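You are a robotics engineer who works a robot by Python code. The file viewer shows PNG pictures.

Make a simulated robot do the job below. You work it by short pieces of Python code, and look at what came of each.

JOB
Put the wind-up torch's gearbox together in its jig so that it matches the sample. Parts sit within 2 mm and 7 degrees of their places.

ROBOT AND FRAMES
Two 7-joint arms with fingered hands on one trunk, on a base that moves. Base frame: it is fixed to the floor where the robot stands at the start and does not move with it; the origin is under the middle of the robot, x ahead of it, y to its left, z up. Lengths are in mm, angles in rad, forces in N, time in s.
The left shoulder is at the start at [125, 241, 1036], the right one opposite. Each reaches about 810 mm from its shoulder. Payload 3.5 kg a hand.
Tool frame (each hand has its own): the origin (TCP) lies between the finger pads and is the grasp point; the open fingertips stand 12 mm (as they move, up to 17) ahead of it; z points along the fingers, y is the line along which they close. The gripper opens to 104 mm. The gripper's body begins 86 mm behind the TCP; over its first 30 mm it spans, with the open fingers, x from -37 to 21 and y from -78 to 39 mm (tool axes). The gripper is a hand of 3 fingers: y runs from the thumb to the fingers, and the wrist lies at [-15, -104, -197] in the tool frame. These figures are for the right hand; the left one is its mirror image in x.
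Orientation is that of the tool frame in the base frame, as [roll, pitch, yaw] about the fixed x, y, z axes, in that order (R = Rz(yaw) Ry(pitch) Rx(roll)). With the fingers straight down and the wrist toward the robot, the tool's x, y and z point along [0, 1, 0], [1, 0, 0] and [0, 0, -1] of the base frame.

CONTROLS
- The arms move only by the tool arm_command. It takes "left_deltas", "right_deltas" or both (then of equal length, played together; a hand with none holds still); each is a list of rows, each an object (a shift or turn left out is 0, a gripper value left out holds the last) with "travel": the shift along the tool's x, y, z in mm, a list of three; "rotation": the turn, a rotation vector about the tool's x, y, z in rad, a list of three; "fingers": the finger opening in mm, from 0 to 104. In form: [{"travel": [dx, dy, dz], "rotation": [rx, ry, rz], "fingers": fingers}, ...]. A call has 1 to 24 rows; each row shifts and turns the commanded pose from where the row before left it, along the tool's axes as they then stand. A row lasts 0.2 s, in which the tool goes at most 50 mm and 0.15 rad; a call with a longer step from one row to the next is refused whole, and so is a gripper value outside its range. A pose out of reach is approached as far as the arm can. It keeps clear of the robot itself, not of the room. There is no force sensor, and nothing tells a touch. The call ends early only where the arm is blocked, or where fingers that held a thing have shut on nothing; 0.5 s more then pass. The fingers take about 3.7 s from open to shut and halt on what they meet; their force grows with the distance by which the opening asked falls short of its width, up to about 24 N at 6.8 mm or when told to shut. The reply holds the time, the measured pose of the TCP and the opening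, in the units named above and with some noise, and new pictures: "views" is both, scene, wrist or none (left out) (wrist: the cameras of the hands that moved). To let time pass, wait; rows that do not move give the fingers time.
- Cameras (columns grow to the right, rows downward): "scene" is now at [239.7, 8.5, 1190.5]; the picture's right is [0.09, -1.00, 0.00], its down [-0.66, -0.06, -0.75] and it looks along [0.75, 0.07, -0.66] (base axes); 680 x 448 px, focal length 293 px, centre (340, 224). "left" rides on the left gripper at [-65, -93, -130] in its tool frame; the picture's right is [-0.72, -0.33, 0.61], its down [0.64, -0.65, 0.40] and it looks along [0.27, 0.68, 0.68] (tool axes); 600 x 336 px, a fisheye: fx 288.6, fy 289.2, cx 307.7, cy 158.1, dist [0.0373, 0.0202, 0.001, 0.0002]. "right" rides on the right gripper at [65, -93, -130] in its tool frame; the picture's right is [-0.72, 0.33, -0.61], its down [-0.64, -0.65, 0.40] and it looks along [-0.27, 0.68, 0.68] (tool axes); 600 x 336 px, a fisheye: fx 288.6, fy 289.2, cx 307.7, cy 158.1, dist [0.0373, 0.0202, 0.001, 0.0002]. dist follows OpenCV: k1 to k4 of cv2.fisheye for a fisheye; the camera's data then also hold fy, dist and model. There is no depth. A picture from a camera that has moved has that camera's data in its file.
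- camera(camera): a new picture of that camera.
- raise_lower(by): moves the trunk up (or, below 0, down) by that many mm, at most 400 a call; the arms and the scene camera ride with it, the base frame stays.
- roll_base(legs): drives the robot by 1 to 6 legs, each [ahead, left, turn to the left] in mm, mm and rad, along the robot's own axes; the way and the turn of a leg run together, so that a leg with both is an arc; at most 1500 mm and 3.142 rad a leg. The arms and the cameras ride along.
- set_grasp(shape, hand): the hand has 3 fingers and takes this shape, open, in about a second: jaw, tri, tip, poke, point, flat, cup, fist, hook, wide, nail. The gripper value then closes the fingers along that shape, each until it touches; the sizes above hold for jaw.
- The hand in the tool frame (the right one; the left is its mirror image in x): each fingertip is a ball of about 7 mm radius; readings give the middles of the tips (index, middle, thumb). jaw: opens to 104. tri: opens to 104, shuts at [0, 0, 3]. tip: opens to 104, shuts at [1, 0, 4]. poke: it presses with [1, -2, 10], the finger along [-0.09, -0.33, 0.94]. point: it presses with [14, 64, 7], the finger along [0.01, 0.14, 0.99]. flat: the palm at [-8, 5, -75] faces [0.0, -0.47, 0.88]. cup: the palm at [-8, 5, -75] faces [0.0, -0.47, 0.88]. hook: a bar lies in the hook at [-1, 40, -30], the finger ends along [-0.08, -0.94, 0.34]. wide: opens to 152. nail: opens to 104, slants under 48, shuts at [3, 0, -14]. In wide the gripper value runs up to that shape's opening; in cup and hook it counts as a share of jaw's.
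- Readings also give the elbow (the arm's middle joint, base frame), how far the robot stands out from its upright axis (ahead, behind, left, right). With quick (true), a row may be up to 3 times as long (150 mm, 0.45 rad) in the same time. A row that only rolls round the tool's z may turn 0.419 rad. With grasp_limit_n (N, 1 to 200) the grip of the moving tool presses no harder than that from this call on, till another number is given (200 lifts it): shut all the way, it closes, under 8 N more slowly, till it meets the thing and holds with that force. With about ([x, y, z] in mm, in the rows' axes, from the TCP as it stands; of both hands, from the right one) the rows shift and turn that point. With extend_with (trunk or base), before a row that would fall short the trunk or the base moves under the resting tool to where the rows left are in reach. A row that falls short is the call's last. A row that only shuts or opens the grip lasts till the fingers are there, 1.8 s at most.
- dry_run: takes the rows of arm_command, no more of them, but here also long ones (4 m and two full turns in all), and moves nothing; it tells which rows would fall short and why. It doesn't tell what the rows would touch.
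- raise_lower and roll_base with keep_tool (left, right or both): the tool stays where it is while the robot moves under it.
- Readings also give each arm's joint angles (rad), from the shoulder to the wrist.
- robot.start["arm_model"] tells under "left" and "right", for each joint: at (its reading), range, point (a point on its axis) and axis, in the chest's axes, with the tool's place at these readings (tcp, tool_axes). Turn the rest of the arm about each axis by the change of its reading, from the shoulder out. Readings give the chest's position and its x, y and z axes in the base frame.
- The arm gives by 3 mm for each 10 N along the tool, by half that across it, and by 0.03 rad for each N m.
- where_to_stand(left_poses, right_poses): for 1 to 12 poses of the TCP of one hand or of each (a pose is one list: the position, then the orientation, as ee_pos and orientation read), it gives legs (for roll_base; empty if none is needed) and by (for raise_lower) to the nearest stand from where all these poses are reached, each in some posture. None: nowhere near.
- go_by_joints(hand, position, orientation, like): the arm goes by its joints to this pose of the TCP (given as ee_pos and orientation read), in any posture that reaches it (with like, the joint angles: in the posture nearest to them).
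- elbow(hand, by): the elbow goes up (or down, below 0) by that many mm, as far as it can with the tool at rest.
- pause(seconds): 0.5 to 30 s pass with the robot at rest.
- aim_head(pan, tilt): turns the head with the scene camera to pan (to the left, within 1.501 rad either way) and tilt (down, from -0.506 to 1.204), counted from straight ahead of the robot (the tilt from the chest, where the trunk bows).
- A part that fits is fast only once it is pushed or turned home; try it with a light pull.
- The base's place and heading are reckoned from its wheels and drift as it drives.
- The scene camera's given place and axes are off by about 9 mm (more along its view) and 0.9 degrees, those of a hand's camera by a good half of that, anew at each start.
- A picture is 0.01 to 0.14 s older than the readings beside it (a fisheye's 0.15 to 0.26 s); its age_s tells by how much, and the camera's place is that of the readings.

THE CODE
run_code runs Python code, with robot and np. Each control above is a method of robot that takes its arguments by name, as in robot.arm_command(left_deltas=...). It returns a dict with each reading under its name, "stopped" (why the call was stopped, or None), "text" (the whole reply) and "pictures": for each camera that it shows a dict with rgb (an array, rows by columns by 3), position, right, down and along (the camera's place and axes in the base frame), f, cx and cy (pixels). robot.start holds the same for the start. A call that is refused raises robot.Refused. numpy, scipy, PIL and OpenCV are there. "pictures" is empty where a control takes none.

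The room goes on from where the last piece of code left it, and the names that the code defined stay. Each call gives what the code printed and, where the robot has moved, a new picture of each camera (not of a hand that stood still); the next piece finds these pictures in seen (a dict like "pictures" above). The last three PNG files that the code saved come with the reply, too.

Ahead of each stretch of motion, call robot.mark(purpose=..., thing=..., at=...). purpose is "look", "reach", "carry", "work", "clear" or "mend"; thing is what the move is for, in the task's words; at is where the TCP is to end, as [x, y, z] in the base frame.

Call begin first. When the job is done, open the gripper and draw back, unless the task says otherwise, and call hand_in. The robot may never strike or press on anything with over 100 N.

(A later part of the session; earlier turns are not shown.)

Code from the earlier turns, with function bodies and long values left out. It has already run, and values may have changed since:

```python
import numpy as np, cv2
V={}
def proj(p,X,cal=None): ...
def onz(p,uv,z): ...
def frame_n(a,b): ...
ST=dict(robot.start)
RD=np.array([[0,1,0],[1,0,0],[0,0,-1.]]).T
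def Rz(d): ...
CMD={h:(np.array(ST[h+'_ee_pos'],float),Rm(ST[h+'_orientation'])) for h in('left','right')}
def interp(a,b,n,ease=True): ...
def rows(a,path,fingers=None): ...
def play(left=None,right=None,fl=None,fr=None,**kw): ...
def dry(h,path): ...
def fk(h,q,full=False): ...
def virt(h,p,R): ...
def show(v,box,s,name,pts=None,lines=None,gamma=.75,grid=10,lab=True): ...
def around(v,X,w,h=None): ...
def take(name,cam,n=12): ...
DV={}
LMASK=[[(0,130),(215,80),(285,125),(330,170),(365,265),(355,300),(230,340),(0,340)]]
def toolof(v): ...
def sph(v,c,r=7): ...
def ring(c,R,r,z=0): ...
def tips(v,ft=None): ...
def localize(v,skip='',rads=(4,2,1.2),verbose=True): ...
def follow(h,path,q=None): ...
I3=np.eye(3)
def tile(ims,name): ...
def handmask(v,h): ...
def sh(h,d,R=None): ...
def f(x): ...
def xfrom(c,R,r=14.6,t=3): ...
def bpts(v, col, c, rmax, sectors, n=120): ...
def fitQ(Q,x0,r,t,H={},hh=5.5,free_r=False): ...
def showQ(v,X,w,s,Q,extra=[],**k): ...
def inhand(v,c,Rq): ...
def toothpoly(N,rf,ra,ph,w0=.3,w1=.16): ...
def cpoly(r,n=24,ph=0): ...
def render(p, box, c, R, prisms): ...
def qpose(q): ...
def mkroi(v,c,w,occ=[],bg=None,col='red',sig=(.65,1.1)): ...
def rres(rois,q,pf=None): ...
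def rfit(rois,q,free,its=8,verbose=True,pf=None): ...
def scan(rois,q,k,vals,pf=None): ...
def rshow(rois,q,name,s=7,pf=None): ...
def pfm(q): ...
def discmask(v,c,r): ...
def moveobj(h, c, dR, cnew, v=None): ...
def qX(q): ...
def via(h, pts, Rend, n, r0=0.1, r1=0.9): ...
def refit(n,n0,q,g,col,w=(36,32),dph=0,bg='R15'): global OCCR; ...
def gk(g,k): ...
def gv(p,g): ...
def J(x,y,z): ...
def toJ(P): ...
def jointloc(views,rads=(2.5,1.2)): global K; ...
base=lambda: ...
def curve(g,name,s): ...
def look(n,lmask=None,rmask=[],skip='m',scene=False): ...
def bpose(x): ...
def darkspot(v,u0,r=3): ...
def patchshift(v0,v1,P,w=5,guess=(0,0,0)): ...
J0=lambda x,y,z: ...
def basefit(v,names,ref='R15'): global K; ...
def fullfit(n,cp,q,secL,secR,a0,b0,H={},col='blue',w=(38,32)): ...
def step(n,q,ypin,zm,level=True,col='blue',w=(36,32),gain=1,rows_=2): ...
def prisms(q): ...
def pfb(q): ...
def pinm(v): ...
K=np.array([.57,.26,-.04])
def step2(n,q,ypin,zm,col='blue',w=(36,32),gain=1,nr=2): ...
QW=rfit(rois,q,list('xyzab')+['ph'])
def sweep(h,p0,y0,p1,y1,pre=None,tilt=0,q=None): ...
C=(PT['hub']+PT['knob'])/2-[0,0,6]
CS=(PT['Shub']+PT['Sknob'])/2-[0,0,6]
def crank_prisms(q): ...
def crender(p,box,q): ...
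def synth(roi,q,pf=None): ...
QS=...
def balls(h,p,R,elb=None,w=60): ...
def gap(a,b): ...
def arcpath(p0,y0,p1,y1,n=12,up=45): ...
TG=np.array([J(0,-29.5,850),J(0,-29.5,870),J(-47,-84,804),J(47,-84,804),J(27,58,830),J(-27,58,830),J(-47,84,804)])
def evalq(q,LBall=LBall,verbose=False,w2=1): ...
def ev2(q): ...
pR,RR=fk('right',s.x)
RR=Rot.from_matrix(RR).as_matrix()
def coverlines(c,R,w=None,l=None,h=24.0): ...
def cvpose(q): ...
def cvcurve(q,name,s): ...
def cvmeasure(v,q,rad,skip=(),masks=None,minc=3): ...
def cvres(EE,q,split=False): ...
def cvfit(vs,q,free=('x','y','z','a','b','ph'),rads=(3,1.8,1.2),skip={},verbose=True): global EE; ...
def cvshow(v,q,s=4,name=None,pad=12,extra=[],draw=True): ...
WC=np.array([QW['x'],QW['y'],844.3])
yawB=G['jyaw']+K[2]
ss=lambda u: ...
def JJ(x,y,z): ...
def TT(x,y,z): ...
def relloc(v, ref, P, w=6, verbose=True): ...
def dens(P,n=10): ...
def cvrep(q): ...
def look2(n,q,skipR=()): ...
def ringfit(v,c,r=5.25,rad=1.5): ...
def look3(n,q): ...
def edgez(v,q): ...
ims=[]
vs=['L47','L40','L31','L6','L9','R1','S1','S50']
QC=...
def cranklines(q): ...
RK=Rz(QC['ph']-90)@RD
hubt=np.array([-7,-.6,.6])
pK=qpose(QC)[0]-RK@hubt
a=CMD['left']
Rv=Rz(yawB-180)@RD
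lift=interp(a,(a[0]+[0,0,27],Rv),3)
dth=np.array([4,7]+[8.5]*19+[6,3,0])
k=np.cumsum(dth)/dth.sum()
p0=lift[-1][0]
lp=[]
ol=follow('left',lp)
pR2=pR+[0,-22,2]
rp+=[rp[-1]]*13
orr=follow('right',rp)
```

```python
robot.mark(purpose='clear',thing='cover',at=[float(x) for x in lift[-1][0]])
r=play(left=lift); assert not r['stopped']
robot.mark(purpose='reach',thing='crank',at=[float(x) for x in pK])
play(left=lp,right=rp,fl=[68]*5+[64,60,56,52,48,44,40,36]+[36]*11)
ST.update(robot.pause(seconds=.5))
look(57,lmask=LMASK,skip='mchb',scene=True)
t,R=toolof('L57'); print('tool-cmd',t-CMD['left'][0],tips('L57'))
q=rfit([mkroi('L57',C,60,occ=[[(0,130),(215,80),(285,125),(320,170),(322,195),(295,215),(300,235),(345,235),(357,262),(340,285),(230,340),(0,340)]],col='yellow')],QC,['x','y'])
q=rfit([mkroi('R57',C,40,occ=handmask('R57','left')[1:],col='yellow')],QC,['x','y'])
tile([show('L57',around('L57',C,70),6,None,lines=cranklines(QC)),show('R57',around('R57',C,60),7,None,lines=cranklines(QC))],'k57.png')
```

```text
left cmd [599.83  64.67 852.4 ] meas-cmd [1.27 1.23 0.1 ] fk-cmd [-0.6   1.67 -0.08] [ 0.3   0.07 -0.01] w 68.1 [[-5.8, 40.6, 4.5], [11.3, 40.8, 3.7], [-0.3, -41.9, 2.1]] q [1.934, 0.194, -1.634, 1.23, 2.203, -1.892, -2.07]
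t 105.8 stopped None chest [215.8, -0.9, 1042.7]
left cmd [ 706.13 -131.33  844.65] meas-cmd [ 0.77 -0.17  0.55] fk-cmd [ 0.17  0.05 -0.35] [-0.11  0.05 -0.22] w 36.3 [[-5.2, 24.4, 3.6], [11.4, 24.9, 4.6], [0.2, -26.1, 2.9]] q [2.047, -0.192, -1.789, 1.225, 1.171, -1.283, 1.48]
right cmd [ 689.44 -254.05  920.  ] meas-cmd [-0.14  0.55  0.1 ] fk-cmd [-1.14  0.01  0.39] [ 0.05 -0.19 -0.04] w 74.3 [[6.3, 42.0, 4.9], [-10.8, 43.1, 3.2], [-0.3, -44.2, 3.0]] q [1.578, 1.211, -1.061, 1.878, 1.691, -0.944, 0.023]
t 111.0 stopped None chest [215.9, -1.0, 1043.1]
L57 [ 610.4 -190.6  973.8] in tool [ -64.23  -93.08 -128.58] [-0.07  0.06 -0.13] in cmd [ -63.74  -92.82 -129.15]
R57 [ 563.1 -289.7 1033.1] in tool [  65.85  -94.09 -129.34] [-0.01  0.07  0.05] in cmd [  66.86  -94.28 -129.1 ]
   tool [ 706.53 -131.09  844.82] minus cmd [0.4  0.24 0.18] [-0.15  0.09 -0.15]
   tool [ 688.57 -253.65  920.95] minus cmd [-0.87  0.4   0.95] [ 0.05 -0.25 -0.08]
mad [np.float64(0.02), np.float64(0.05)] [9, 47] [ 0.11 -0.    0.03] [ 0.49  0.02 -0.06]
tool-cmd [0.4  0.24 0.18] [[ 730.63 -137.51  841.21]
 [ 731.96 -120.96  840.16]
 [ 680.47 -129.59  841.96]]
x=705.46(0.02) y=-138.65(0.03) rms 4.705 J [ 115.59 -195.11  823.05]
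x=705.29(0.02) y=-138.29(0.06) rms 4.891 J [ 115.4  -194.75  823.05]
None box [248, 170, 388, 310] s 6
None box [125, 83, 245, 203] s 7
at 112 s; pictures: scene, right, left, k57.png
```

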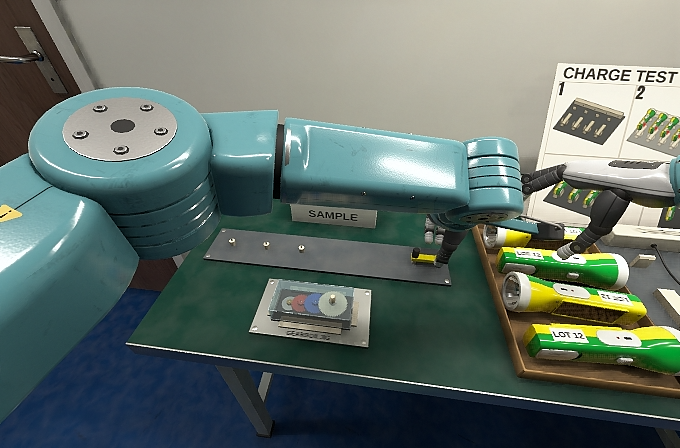

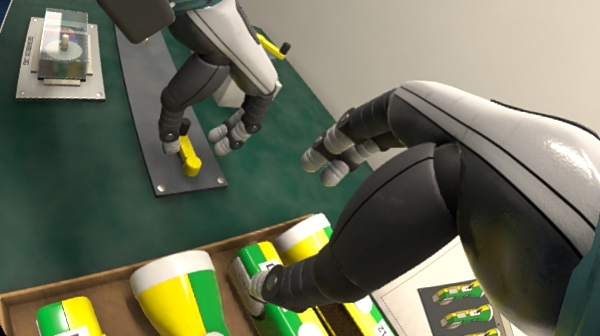

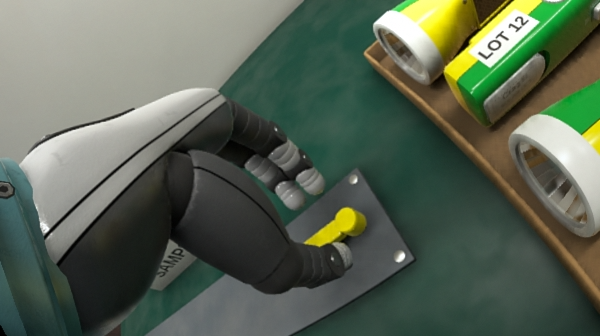

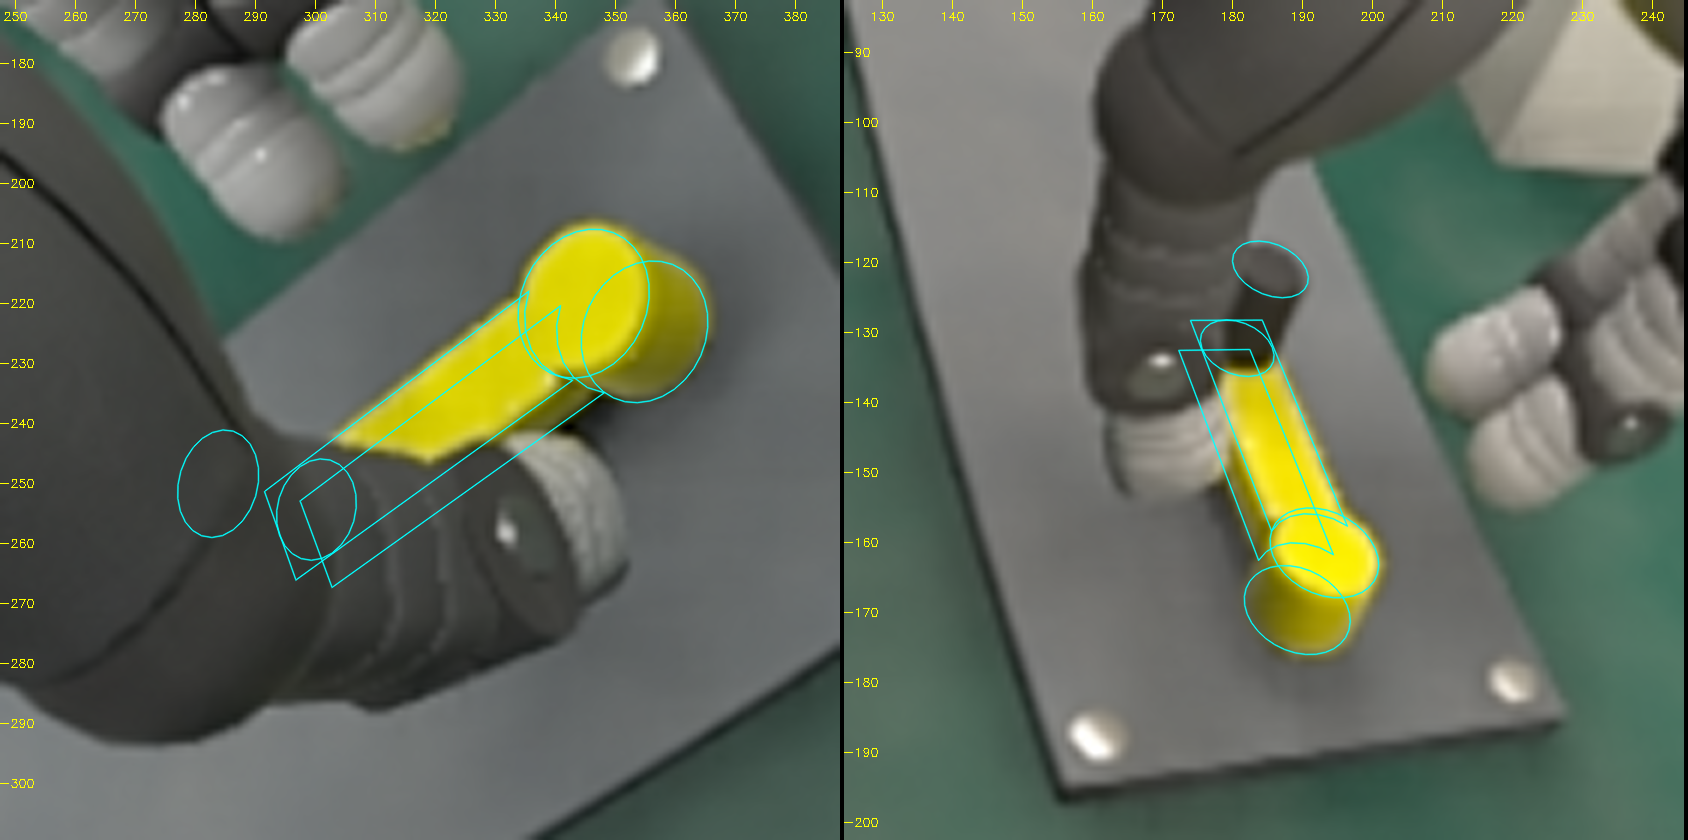

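```python
tg=(pK+[-.1,0,0],RK)
play(left=interp(CMD['left'],tg,4)+[tg]*5,fl=[34,31,28,25,3,3,3,3,3],grasp_limit_n=10)
take('L58','left'); take('R58','right'); V['L58']['d']=DV['L58']=DV['L57'].copy()
RF2=np.array([JJ(-44,-81,804.2),JJ(44,-81,804.2),JJ(-47,84,804.2),JJ(0,-65,807),TT(-36,-210,804),TT(36,-210,804)])
relloc('R58','R57',RF2,5)
def lfingers(v,src=None,r=8.6):
    T=tips(src or v); t,R=toolof(src or v); out=[]
    for i in range(3):
        d=np.array([0,1,0.]) if i<2 else np.array([0,-.6,0.])
        P=np.concatenate([sph(v,T[i]+R@([0,0,1.]-d),r),sph(v,T[i]+R@(d*9-[0,0,12]),r+1.5),sph(v,T[i]+R@(d*18-[0,0,35]),r+2.5)])
        out.append(cv2.convexHull(proj(V[v],P).astype(np.float32))[:,0].tolist())
    return out
TH=[(0,130),(215,80),(265,175),(292,235),(312,238),(300,300),(230,340),(0,340)]
RO=[mkroi('L58',C,60,occ=[TH]+lfingers('L58')[2:],col='yellow'),mkroi('R58',C,40,occ=lfingers('R58','L58')[2:],col='yellow')]
QC58=rfit(RO,QC,['x','y','z','a','b','ph']); print(inhand('L58',*qpose(QC58))[0])
tile([show('L58',around('L58',C,55),7,None),show('R58',around('R58',C,48),8,None,lines=cranklines(QC58))],'k58.png'); rshow(RO,QC58,'k58f.png',4)
```

```text
left cmd [ 706.03 -131.33  823.65] meas-cmd [-1.13  0.53 -1.25] fk-cmd [-0.72  0.42 -0.94] [-0.02 -0.03 -0.35] w 9.6 [[-6.8, 12.8, 4.8], [11.4, 12.8, 3.8], [0.0, -10.6, 3.4]] q [1.927, -0.18, -1.709, 1.229, 1.028, -1.339, 1.463]
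t 114.6 stopped None chest [215.7, -0.9, 1043.2]
L58 [ 610.9 -189.5  951.7] in tool [ -63.62  -90.91 -129.18] [-0.12 -0.02 -0.16] in cmd [ -62.61  -92.27 -128.05]
R58 [ 563.2 -289.7 1033.1] in tool [  65.79  -94.01 -129.33] [-0.01  0.07  0.06] in cmd [  66.79  -94.2  -129.09]
R58 d-ref [-0.04  0.06  0.  ] res [0.03 0.03 0.02 0.05 0.02 0.03] [0.15 0.03 0.02 0.08 0.04 0.08]
x=706.21(0.09) y=-138.07(0.06) z=822.53(0.12) a=2.17(0.31) b=0.25(0.31) ph=88.24(0.40) rms 5.354 J [ 116.31 -194.49  822.53]
[-8.34 -0.39  0.31]
None box [242, 176, 352, 286] s 7
None box [137, 95, 233, 191] s 8
at 115 s; pictures: scene, left, k58.png, k58f.png
```

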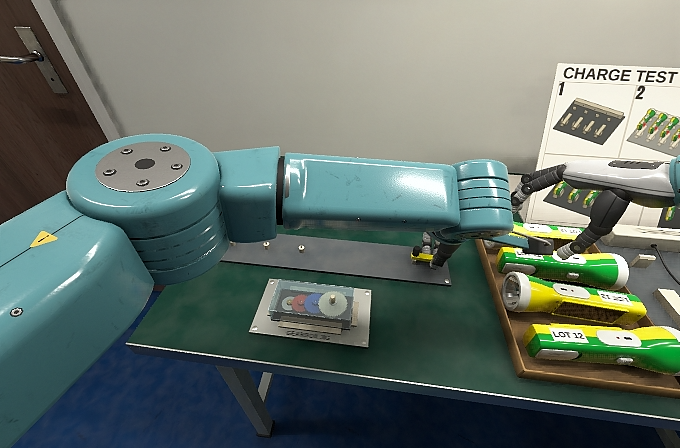

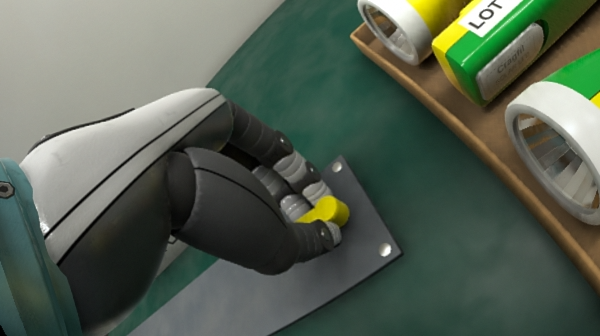

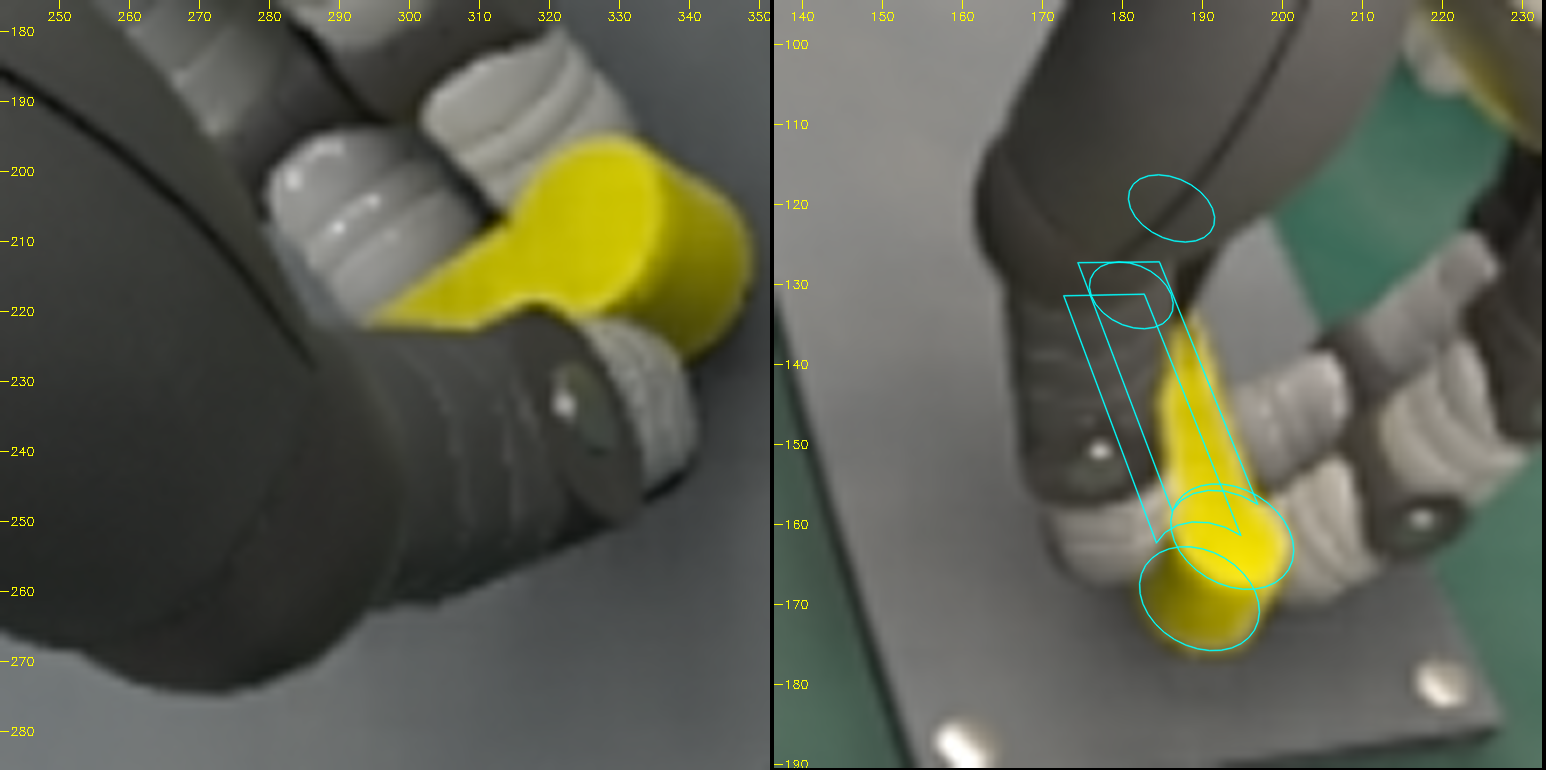

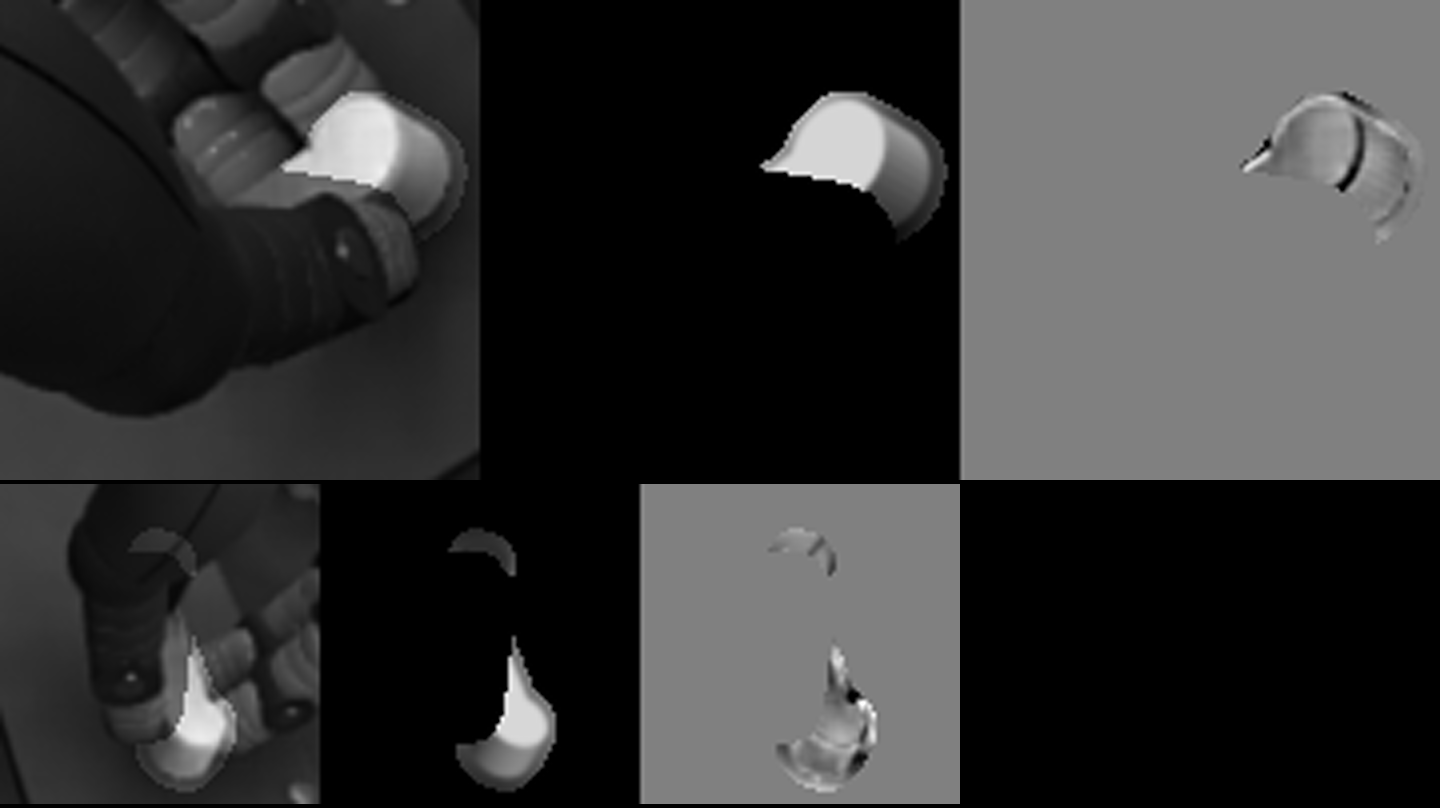

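```python
THL=[(0,130),(215,80),(265,175),(288,221),(312,220),(317,216.5),(324,219),(333,220),(341,228),(346,240),(340,260),(300,300),(230,340),(0,340)]
RO58=[mkroi('L58',C,60,occ=[THL],col='yellow')]
q58=rfit(RO58,QC,['x','y','ph']); q58f=rfit(RO58,q58,['x','y','ph','a','b'])
ih58=inhand('L58',qpose(q58)[0],Rz(q58['ph'])); print(ih58[0])
robot.mark(purpose='carry',thing='crank',at=[602.,26.,848.])
play(left=[sh('left',[0,0,z]) for z in(0,2,6,11,17,24,30,30,30)],fl=0,grasp_limit_n=18)
take('L59','left'); V['L59']['d']=DV['L59']=DV['L57'].copy()
def crankat(v,ih):
    t,R=toolof(v); c=t+R@ih[0]; Q=R@ih[1]; n_=xfrom(c,Q); Z=frame_n(n_[3],n_[4]).T@Q
    return {**QC,'x':c[0],'y':c[1],'z':c[2],'a':np.degrees(n_[3]),'b':np.degrees(n_[4]),'ph':np.degrees(np.arctan2(Z[1,0],Z[0,0]))}
q=crankat('L59',ih58); print({k:round(q[k],2) for k in('x','y','z','a','b','ph')})
RO=[mkroi('L59',qpose(q)[0],50,occ=[THL],col='yellow')]
q59=rfit(RO,q,['x','y','ph','a','b'])
tile([show(v,[280,175,360,255],9,None) for v in('L58','L59')],'k59.png')
```

```text
x=706.26(0.03) y=-138.02(0.03) ph=86.93(0.38) rms 4.968 J [ 116.36 -194.44  823.05]
x=706.40(0.03) y=-138.10(0.03) ph=86.95(0.39) a=1.19(0.27) b=1.50(0.26) rms 4.862 J [ 116.5  -194.51  823.05]
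[-8.29 -0.35 -0.21]
left cmd [ 706.03 -131.33  853.65] meas-cmd [-0.33  0.03 -1.35] fk-cmd [-0.44 -0.87 -0.89] [-0.12 -0.   -0.41] w 9.5 [[-5.8, 12.3, 4.2], [10.9, 12.3, 4.8], [0.1, -11.2, 1.9]] q [1.93, -0.176, -1.604, 1.225, 1.007, -1.417, 1.403]
t 116.6 stopped None chest [215.8, -1.0, 1042.8]
L59 [ 610.3 -191.9  982.5] in tool [ -65.77  -92.08 -130.08] [-0.18 -0.04 -0.19] in cmd [ -65.04  -92.75 -128.85]
{'x': np.float64(705.65), 'y': np.float64(-140.49), 'z': np.float64(853.82), 'a': np.float64(0.01), 'b': np.float64(0.02), 'ph': np.float64(86.88)}
x=705.89(0.03) y=-140.71(0.03) ph=87.51(0.31) a=2.28(0.26) b=1.11(0.31) rms 5.108 J [ 116.12 -197.14  853.82]
None box [280, 175, 360, 255] s 9
None box [280, 175, 360, 255] s 9
at 117 s; pictures: scene, left, k59.png
```

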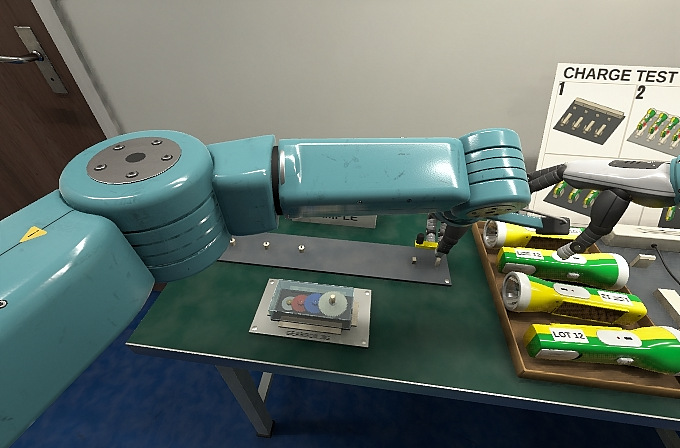

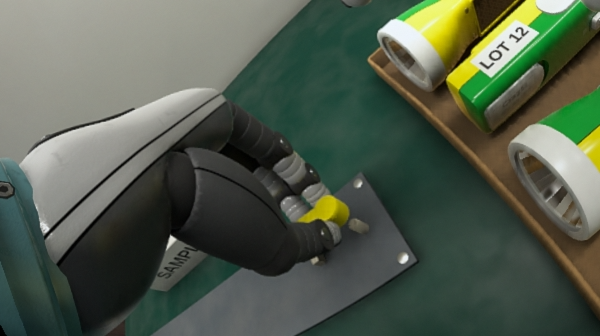

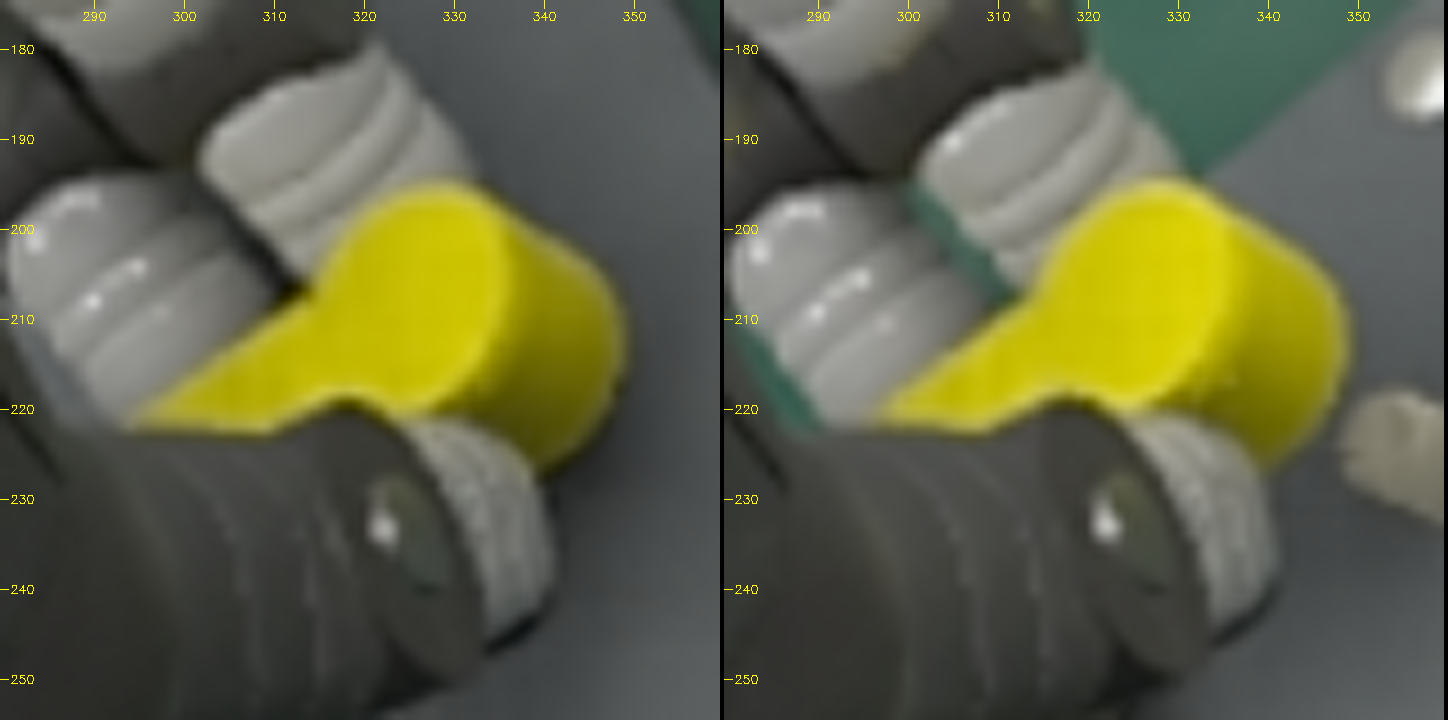

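```python
take('S59','scene',16); V['S59']['K']=K.copy(); V['S59']['mask']=handmask('S59','left')+[[(0,100),(530,130),(530,225),(200,232),(0,420)]]; localize('S59','mchbs')
take('R59','right'); relloc('R59','R57',RF2,5)
u,e=patchshift('R51','R56',WC,4); print('R51->R56',onz(V['R56'],u,WC[2])-WC,e)
u,e=patchshift('R52','R56',WC,4); print('R52->R56',onz(V['R56'],u,WC[2])-WC,e)
for v in('R47','R56','S47','S59','R59'):
    print(v,end=' '); rfit([mkroi(v,WC-[0,0,14],36 if v in('R47','R56') else 21,col=None)],QW,['x','y'])
tile([show('L59',[340,208,380,248],12,None,gamma=.8),show('R59',around('R59',[705,-138,825],26,34),8,None),show('S59',around('S59',WC,20),12,None,lines=[ring(WC,I3,3.1)],gamma=1.2),show('R56',around('R56',WC,20),12,None,lines=[ring(WC,I3,3.1),ring(WC,I3,4,-1.5),ring(WC,I3,4,-11.5)],gamma=2)],'peg59.png')
for v in('L47','L48','L45','L3','S1','R1','S46'):
    print(v,end=' '); rfit([mkroi(v,CS,44 if v[0]=='L' else 24,col='yellow')],{**QC,**{k:QS[k] for k in('x','y','z','ph')}},['x','y','ph'])
```

```text
S59 d [-0.19  0.16 -0.05] [-0.01 -0.01 -0.01] mad 0.09 {'jN': (24, 0.04), 'jF': (21, 0.19), 'jL': (14, 0.02), 'jR': (14, 0.05), 'tN': (43, 0.01), 'tF': (31, -0.04), 'tL': (3, -0.06), 'tR': (7, -0.04)}
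R59 [ 563.1 -289.7 1033.1] in tool [  65.85  -94.09 -129.34] [-0.01  0.06  0.06] in cmd [  66.86  -94.28 -129.1 ]
R59 d-ref [0.02 0.01 0.05] res [0.06 0.08 0.06 0.43 0.07 0.04] [0.16 0.08 0.03 0.09 0.04 0.09]
R51->R56 [-0.2  -0.05  0.  ] 0.09624684152875645
R52->R56 [-0.46 -0.12  0.  ] 0.08898447042211396
R47 x=597.74(0.03) y=32.33(0.04) rms 6.949 J [ -0.17 -29.45 824.93]
R56 x=597.46(0.05) y=32.38(0.06) rms 6.907 J [ -0.45 -29.42 824.93]
S47 x=597.49(0.12) y=32.09(0.14) rms 9.099 J [ -0.41 -29.71 824.93]
S59 x=597.75(0.16) y=32.44(0.12) rms 7.511 J [ -0.16 -29.35 824.93]
R59 x=597.11(0.09) y=32.59(0.14) rms 7.824 J [ -0.81 -29.23 824.93]
None box [340, 208, 380, 248] s 12
None box [167, 125, 219, 193] s 8
None box [312, 275, 352, 315] s 12
None box [72, 47, 112, 87] s 12
L47 x=848.71(0.07) y=21.15(0.04) ph=-56.89(0.15) rms 5.617 J [251.05 -28.65 890.74]
L48 x=849.98(0.09) y=23.55(0.07) ph=-57.54(0.25) rms 6.061 J [252.21 -26.19 890.74]
L45 x=848.77(0.14) y=21.14(0.10) ph=-56.73(0.30) rms 5.169 J [251.11 -28.66 890.74]
L3 x=848.99(0.10) y=21.08(0.08) ph=-56.99(0.16) rms 5.454 J [251.33 -28.7  890.74]
S1 x=849.26(0.25) y=21.39(0.20) ph=-58.20(0.51) rms 7.791 J [251.59 -28.39 890.74]
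R1 x=849.11(0.10) y=21.33(0.11) ph=-56.74(0.33) rms 6.151 J [251.44 -28.46 890.74]
S46 x=847.24(0.53) y=29.63(0.45) ph=-54.28(1.16) rms 9.747 J [249.18 -20.25 890.74]
at 117 s; pictures: peg59.png
```

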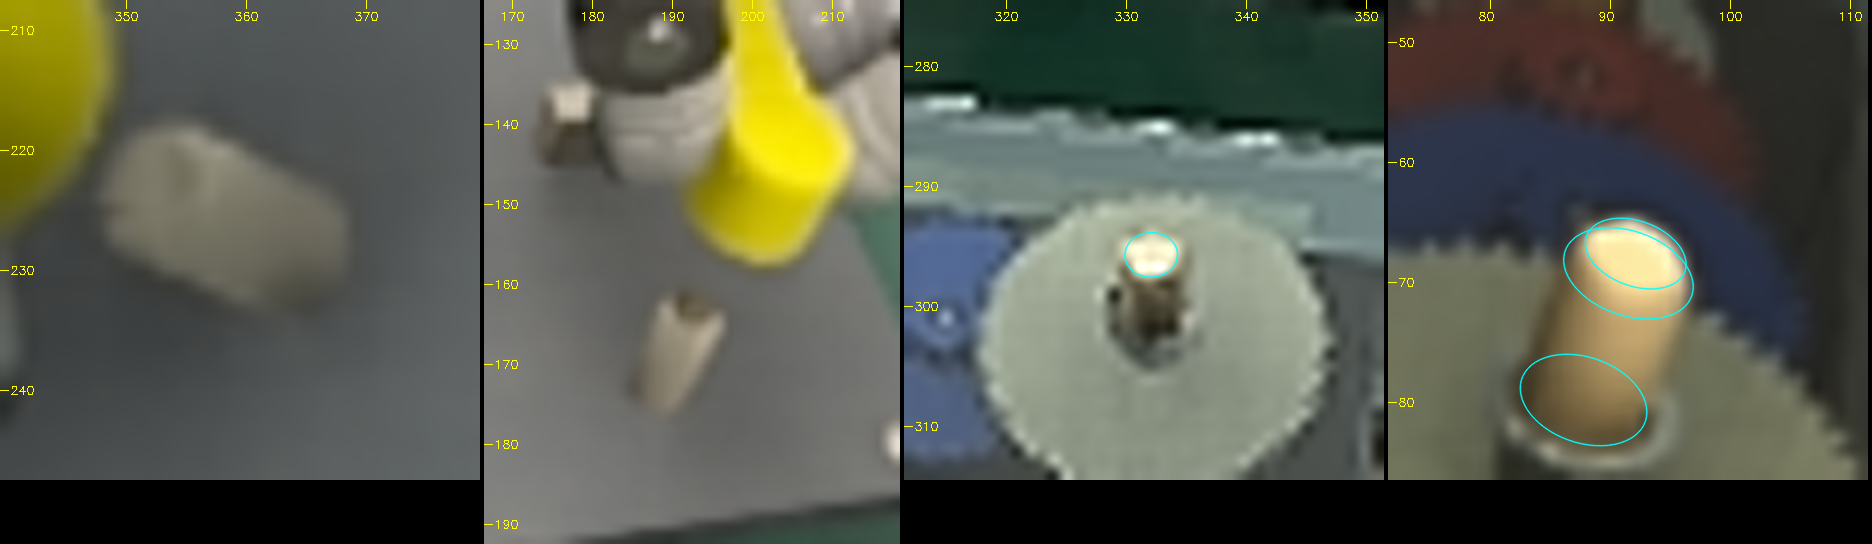

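```python
WC=np.array([597.55,32.4,844.3]); ih=(np.array([-8.4,-.25,-.2]),ih58[1]@Rz(.3))
RK2=Rz(-147.0)@RD; pH=WC+[0,0,17.5]-RK2@ih[0]+[.9,.1,.4]
dth=np.array([3,6]+[8.3]*15+[7,4,0,0]); k=np.cumsum(dth)/dth.sum(); p0=CMD['left'][0]; lp=[]; n=len(k)
for i in range(1,n+1):
    up=np.sin(min(1,i/8)*np.pi/2); m=ss(i/18.); dn=ss((i-16)/5.)
    p=p0+(pH-p0)*[m,m,0]; p[2]=p0[2]+22*up-(p0[2]+22-pH[2])*dn
    lp.append((p,Rz((-147-(QC['ph']-90))*k[i-1])@RK))
ol=follow('left',lp); rb=balls('right',*CMD['right'],fk('right',ST['right_joint angles'],True)[2][3],74)
g=min(gap(balls('left',*lp[i],ol[i][2][3],12),rb) for i in range(n)); d=dry('left',lp); print(pH,g,d)
if g>30 and d.startswith('every'):
    robot.mark(purpose='carry',thing='crank',at=[float(x) for x in pH-[0,0,14]])
    play(left=lp+[lp[-1]]*3)
    take('L60','left'); take('R60','right'); take('S60','scene',16)
    show('L60',[0,0,600,336],2,'l60.png')
    tile([show('R60',around('R60',WC+[5,-10,10],45,36),9,None),show('S60',around('S60',WC+[5,-10,10],40,36),9,None)],'rs60.png')
```

```text
[602.82  25.32 862.  ] 47.49481927368441 every row is in reach
left fingertips at the last pose, as now bent (base frame): [[589.0, 25.0, 858.0], [599.0, 10.0, 858.0], [612.0, 32.0, 860.0]]
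left cmd [602.82  25.32 862.  ] meas-cmd [ 0.78 -0.02 -0.4 ] fk-cmd [-0.94  0.09 -0.6 ] [ 0.03  0.02 -0.33] w 9.1 [[-5.8, 12.3, 4.2], [10.9, 12.3, 4.8], [-0.6, -11.2, 3.6]] q [1.74, 0.253, -1.286, 1.318, 2.037, -1.723, -1.422]
t 121.5 stopped None chest [215.9, -1.0, 1042.4]
L60 [647.2 131.6 990.5] in tool [ -65.83  -94.18 -128.89] [-0.26  0.01  0.02] in cmd [ -64.96  -95.11 -128.5 ]
R60 [ 563.1 -289.7 1033.1] in tool [  65.85  -94.09 -129.34] [-0.01  0.07  0.06] in cmd [  66.86  -94.28 -129.1 ]
l60.png box [0, 0, 600, 336] s 2
None box [26, 0, 116, 68] s 9
None box [299, 253, 379, 325] s 9
at 122 s; pictures: scene, left, l60.png, rs60.png
```

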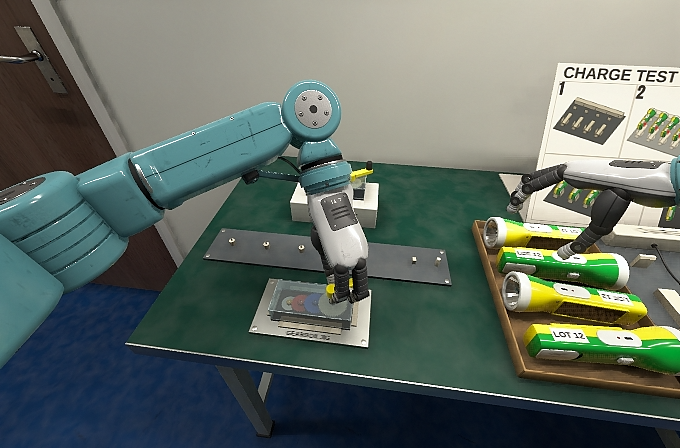

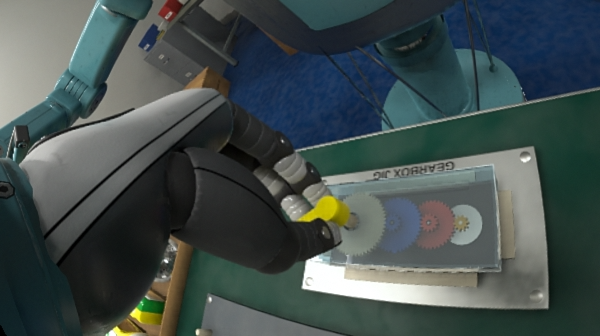

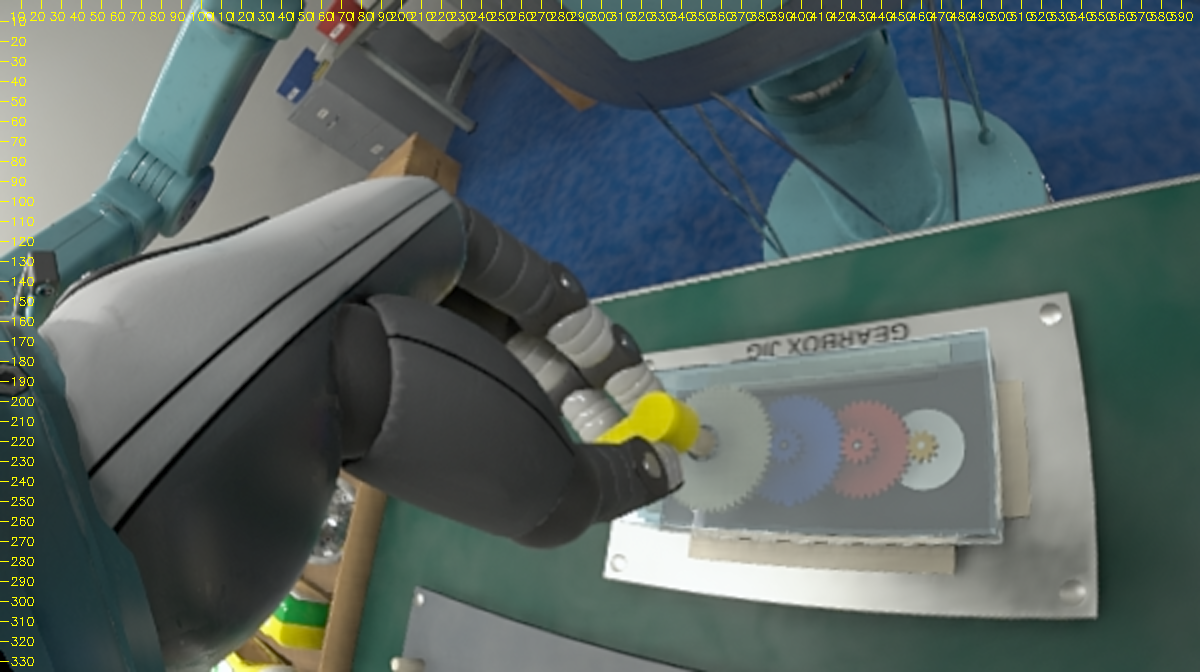

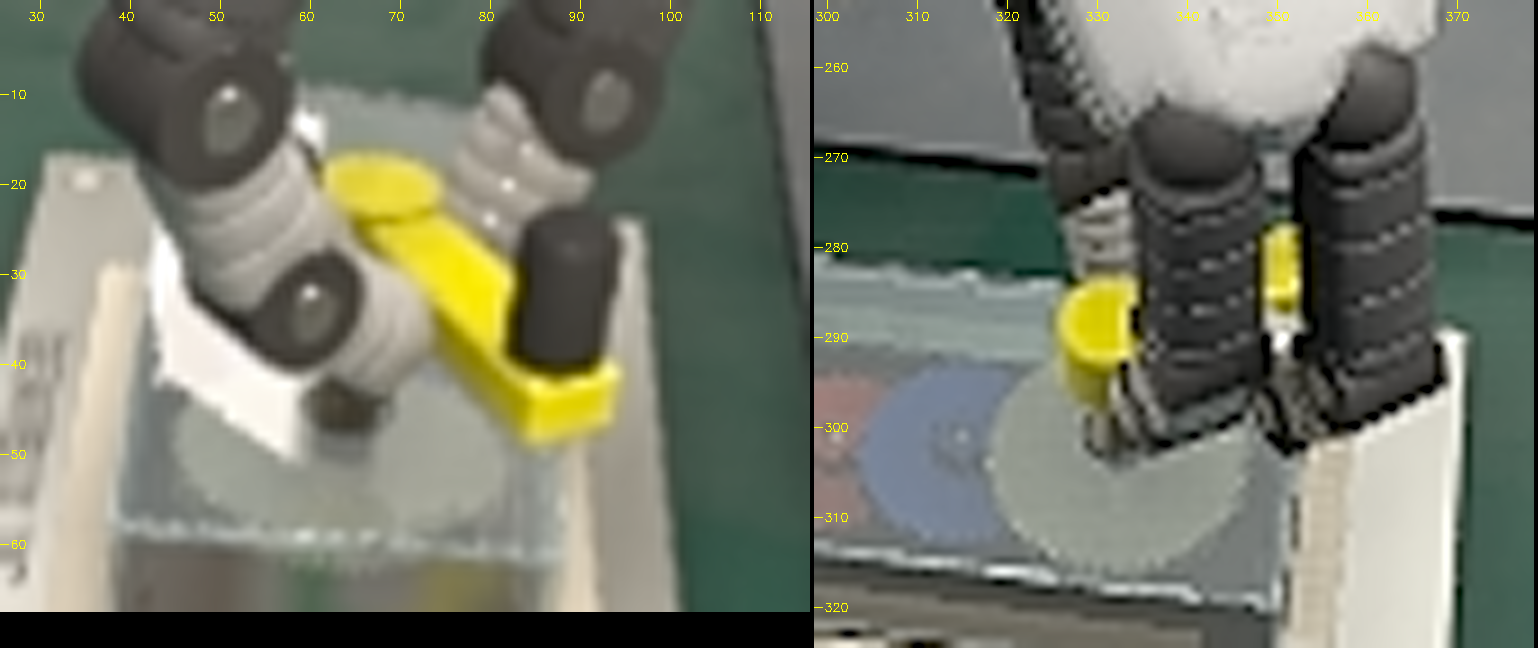

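```python
LM3=[[(0,130),(215,80),(300,120),(335,172),(498,160),(506,274),(310,266),(296,262),(230,300),(0,340)]]
SM3=[[(268,272),(358,276),(358,330),(268,326)]]
def loc3(n):
    l,r,s='L%d'%n,'R%d'%n,'S%d'%n
    V[l]['K']=V[s]['K']=K.copy(); V[l]['mask']=LM3; DV[l]=DV.get('L%d'%(n-1) if n>60 else 'L56').copy(); localize(l,'mchbs')
    relloc(r,'R57',RF2,5,False); V[s]['mask']=SM3+handmask(s,'left'); localize(s,'mchbs',verbose=False)
loc3(60)
def shiftpoly(v,poly,c,c0): return (np.array(poly)+proj(V[v],c)[0]-proj(V[v],c0)[0]).tolist()
c60=WC+[0,0,17.5]
RF_=[(30,0),(58,0),(61.5,18),(64,25),(68,27),(74,33),(75,40),(70,50),(30,55)]
SF_=[(333,255),(375,255),(375,306),(333,304),(330.5,297),(330.5,292),(333,291)]
def crois(n,c):
    l,r,s='L%d'%n,'R%d'%n,'S%d'%n
    return [mkroi(l,c,45,occ=[THL],col='yellow'),mkroi(r,c+[10,-16,0],30,occ=[shiftpoly(r,RF_,c,c60)],col='yellow'),mkroi(s,c,16,occ=[shiftpoly(s,SF_,c,c60)],col='yellow',sig=(.5,.9))]
def crep(q):
    c,R=qpose(q); print('   top-tip',c-WC,'bottom-tip',c-13*R[:,2]-WC,'tilt',round(q['a'],2),round(q['b'],2),'yaw',round(q['ph'],1))
q0=crankat('L60',ih); crep(q0)
RO=crois(60,c60); q=rfit(RO,q0,['x','y','z']); RO=crois(60,c60); QK60=rfit(RO,q,['x','y','z','a','b','ph']); crep(QK60)
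for r_ in RO: crep(rfit([r_],QK60,['x','y'],verbose=False))
rshow(RO,QK60,'k60f.png',5)
rfit([mkroi('L60',WC-[0,0,16],45,occ=[[(0,130),(330,170),(342,195),(352,208),(350,222),(345,230),(346,245),(320,275),(0,340)]],col=None)],QW,['x','y'])
show('L60',[290,180,400,265],12,'l60b.png',lines=cranklines(QK60)[:2]+[ring(WC,I3,3.1),ring(WC,I3,4,-11.5),ring(WC,I3,4,-18)],gamma=1);
```

```text
L60 d [-2.21 -1.93 -0.77] [-0.03  0.29 -0.01] mad 0.1 {'jN': (15, -0.02), 'jF': (24, -0.08), 'jL': (14, 0.0), 'jR': (3, 0.1), 'tN': (13, -0.05), 'tR': (3, 0.03)}
   tool [601.69  24.9  861.07] minus cmd [-1.13 -0.42 -0.93] [ 0.03  0.13 -0.06]
   top-tip [-0.22 -0.32 16.98] bottom-tip [-0.25 -0.34  3.98] tilt -0.09 0.12 yaw -57.0
x=597.25(0.05) y=33.19(0.05) z=862.46(0.05) rms 7.482 J [ -0.69 -28.62 862.46]
x=597.71(0.05) y=33.05(0.05) z=862.20(0.05) a=-0.09(0.18) b=-3.48(0.29) ph=-61.57(0.14) rms 6.274 J [ -0.23 -28.74 862.2 ]
   top-tip [ 0.16  0.65 17.9 ] bottom-tip [0.95 0.63 4.93] tilt -0.09 -3.48 yaw -61.6
   top-tip [ 0.3   0.53 17.9 ] bottom-tip [1.09 0.51 4.93] tilt -0.09 -3.48 yaw -61.6
   top-tip [ 0.03  0.91 17.9 ] bottom-tip [0.82 0.89 4.93] tilt -0.09 -3.48 yaw -61.6
   top-tip [-0.13  0.82 17.9 ] bottom-tip [0.66 0.79 4.93] tilt -0.09 -3.48 yaw -61.6
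x=597.58(0.04) y=32.17(0.04) rms 3.984 J [ -0.32 -29.63 824.93]
l60b.png box [290, 180, 400, 265] s 12
at 122 s; pictures: k60f.png, l60b.png
```

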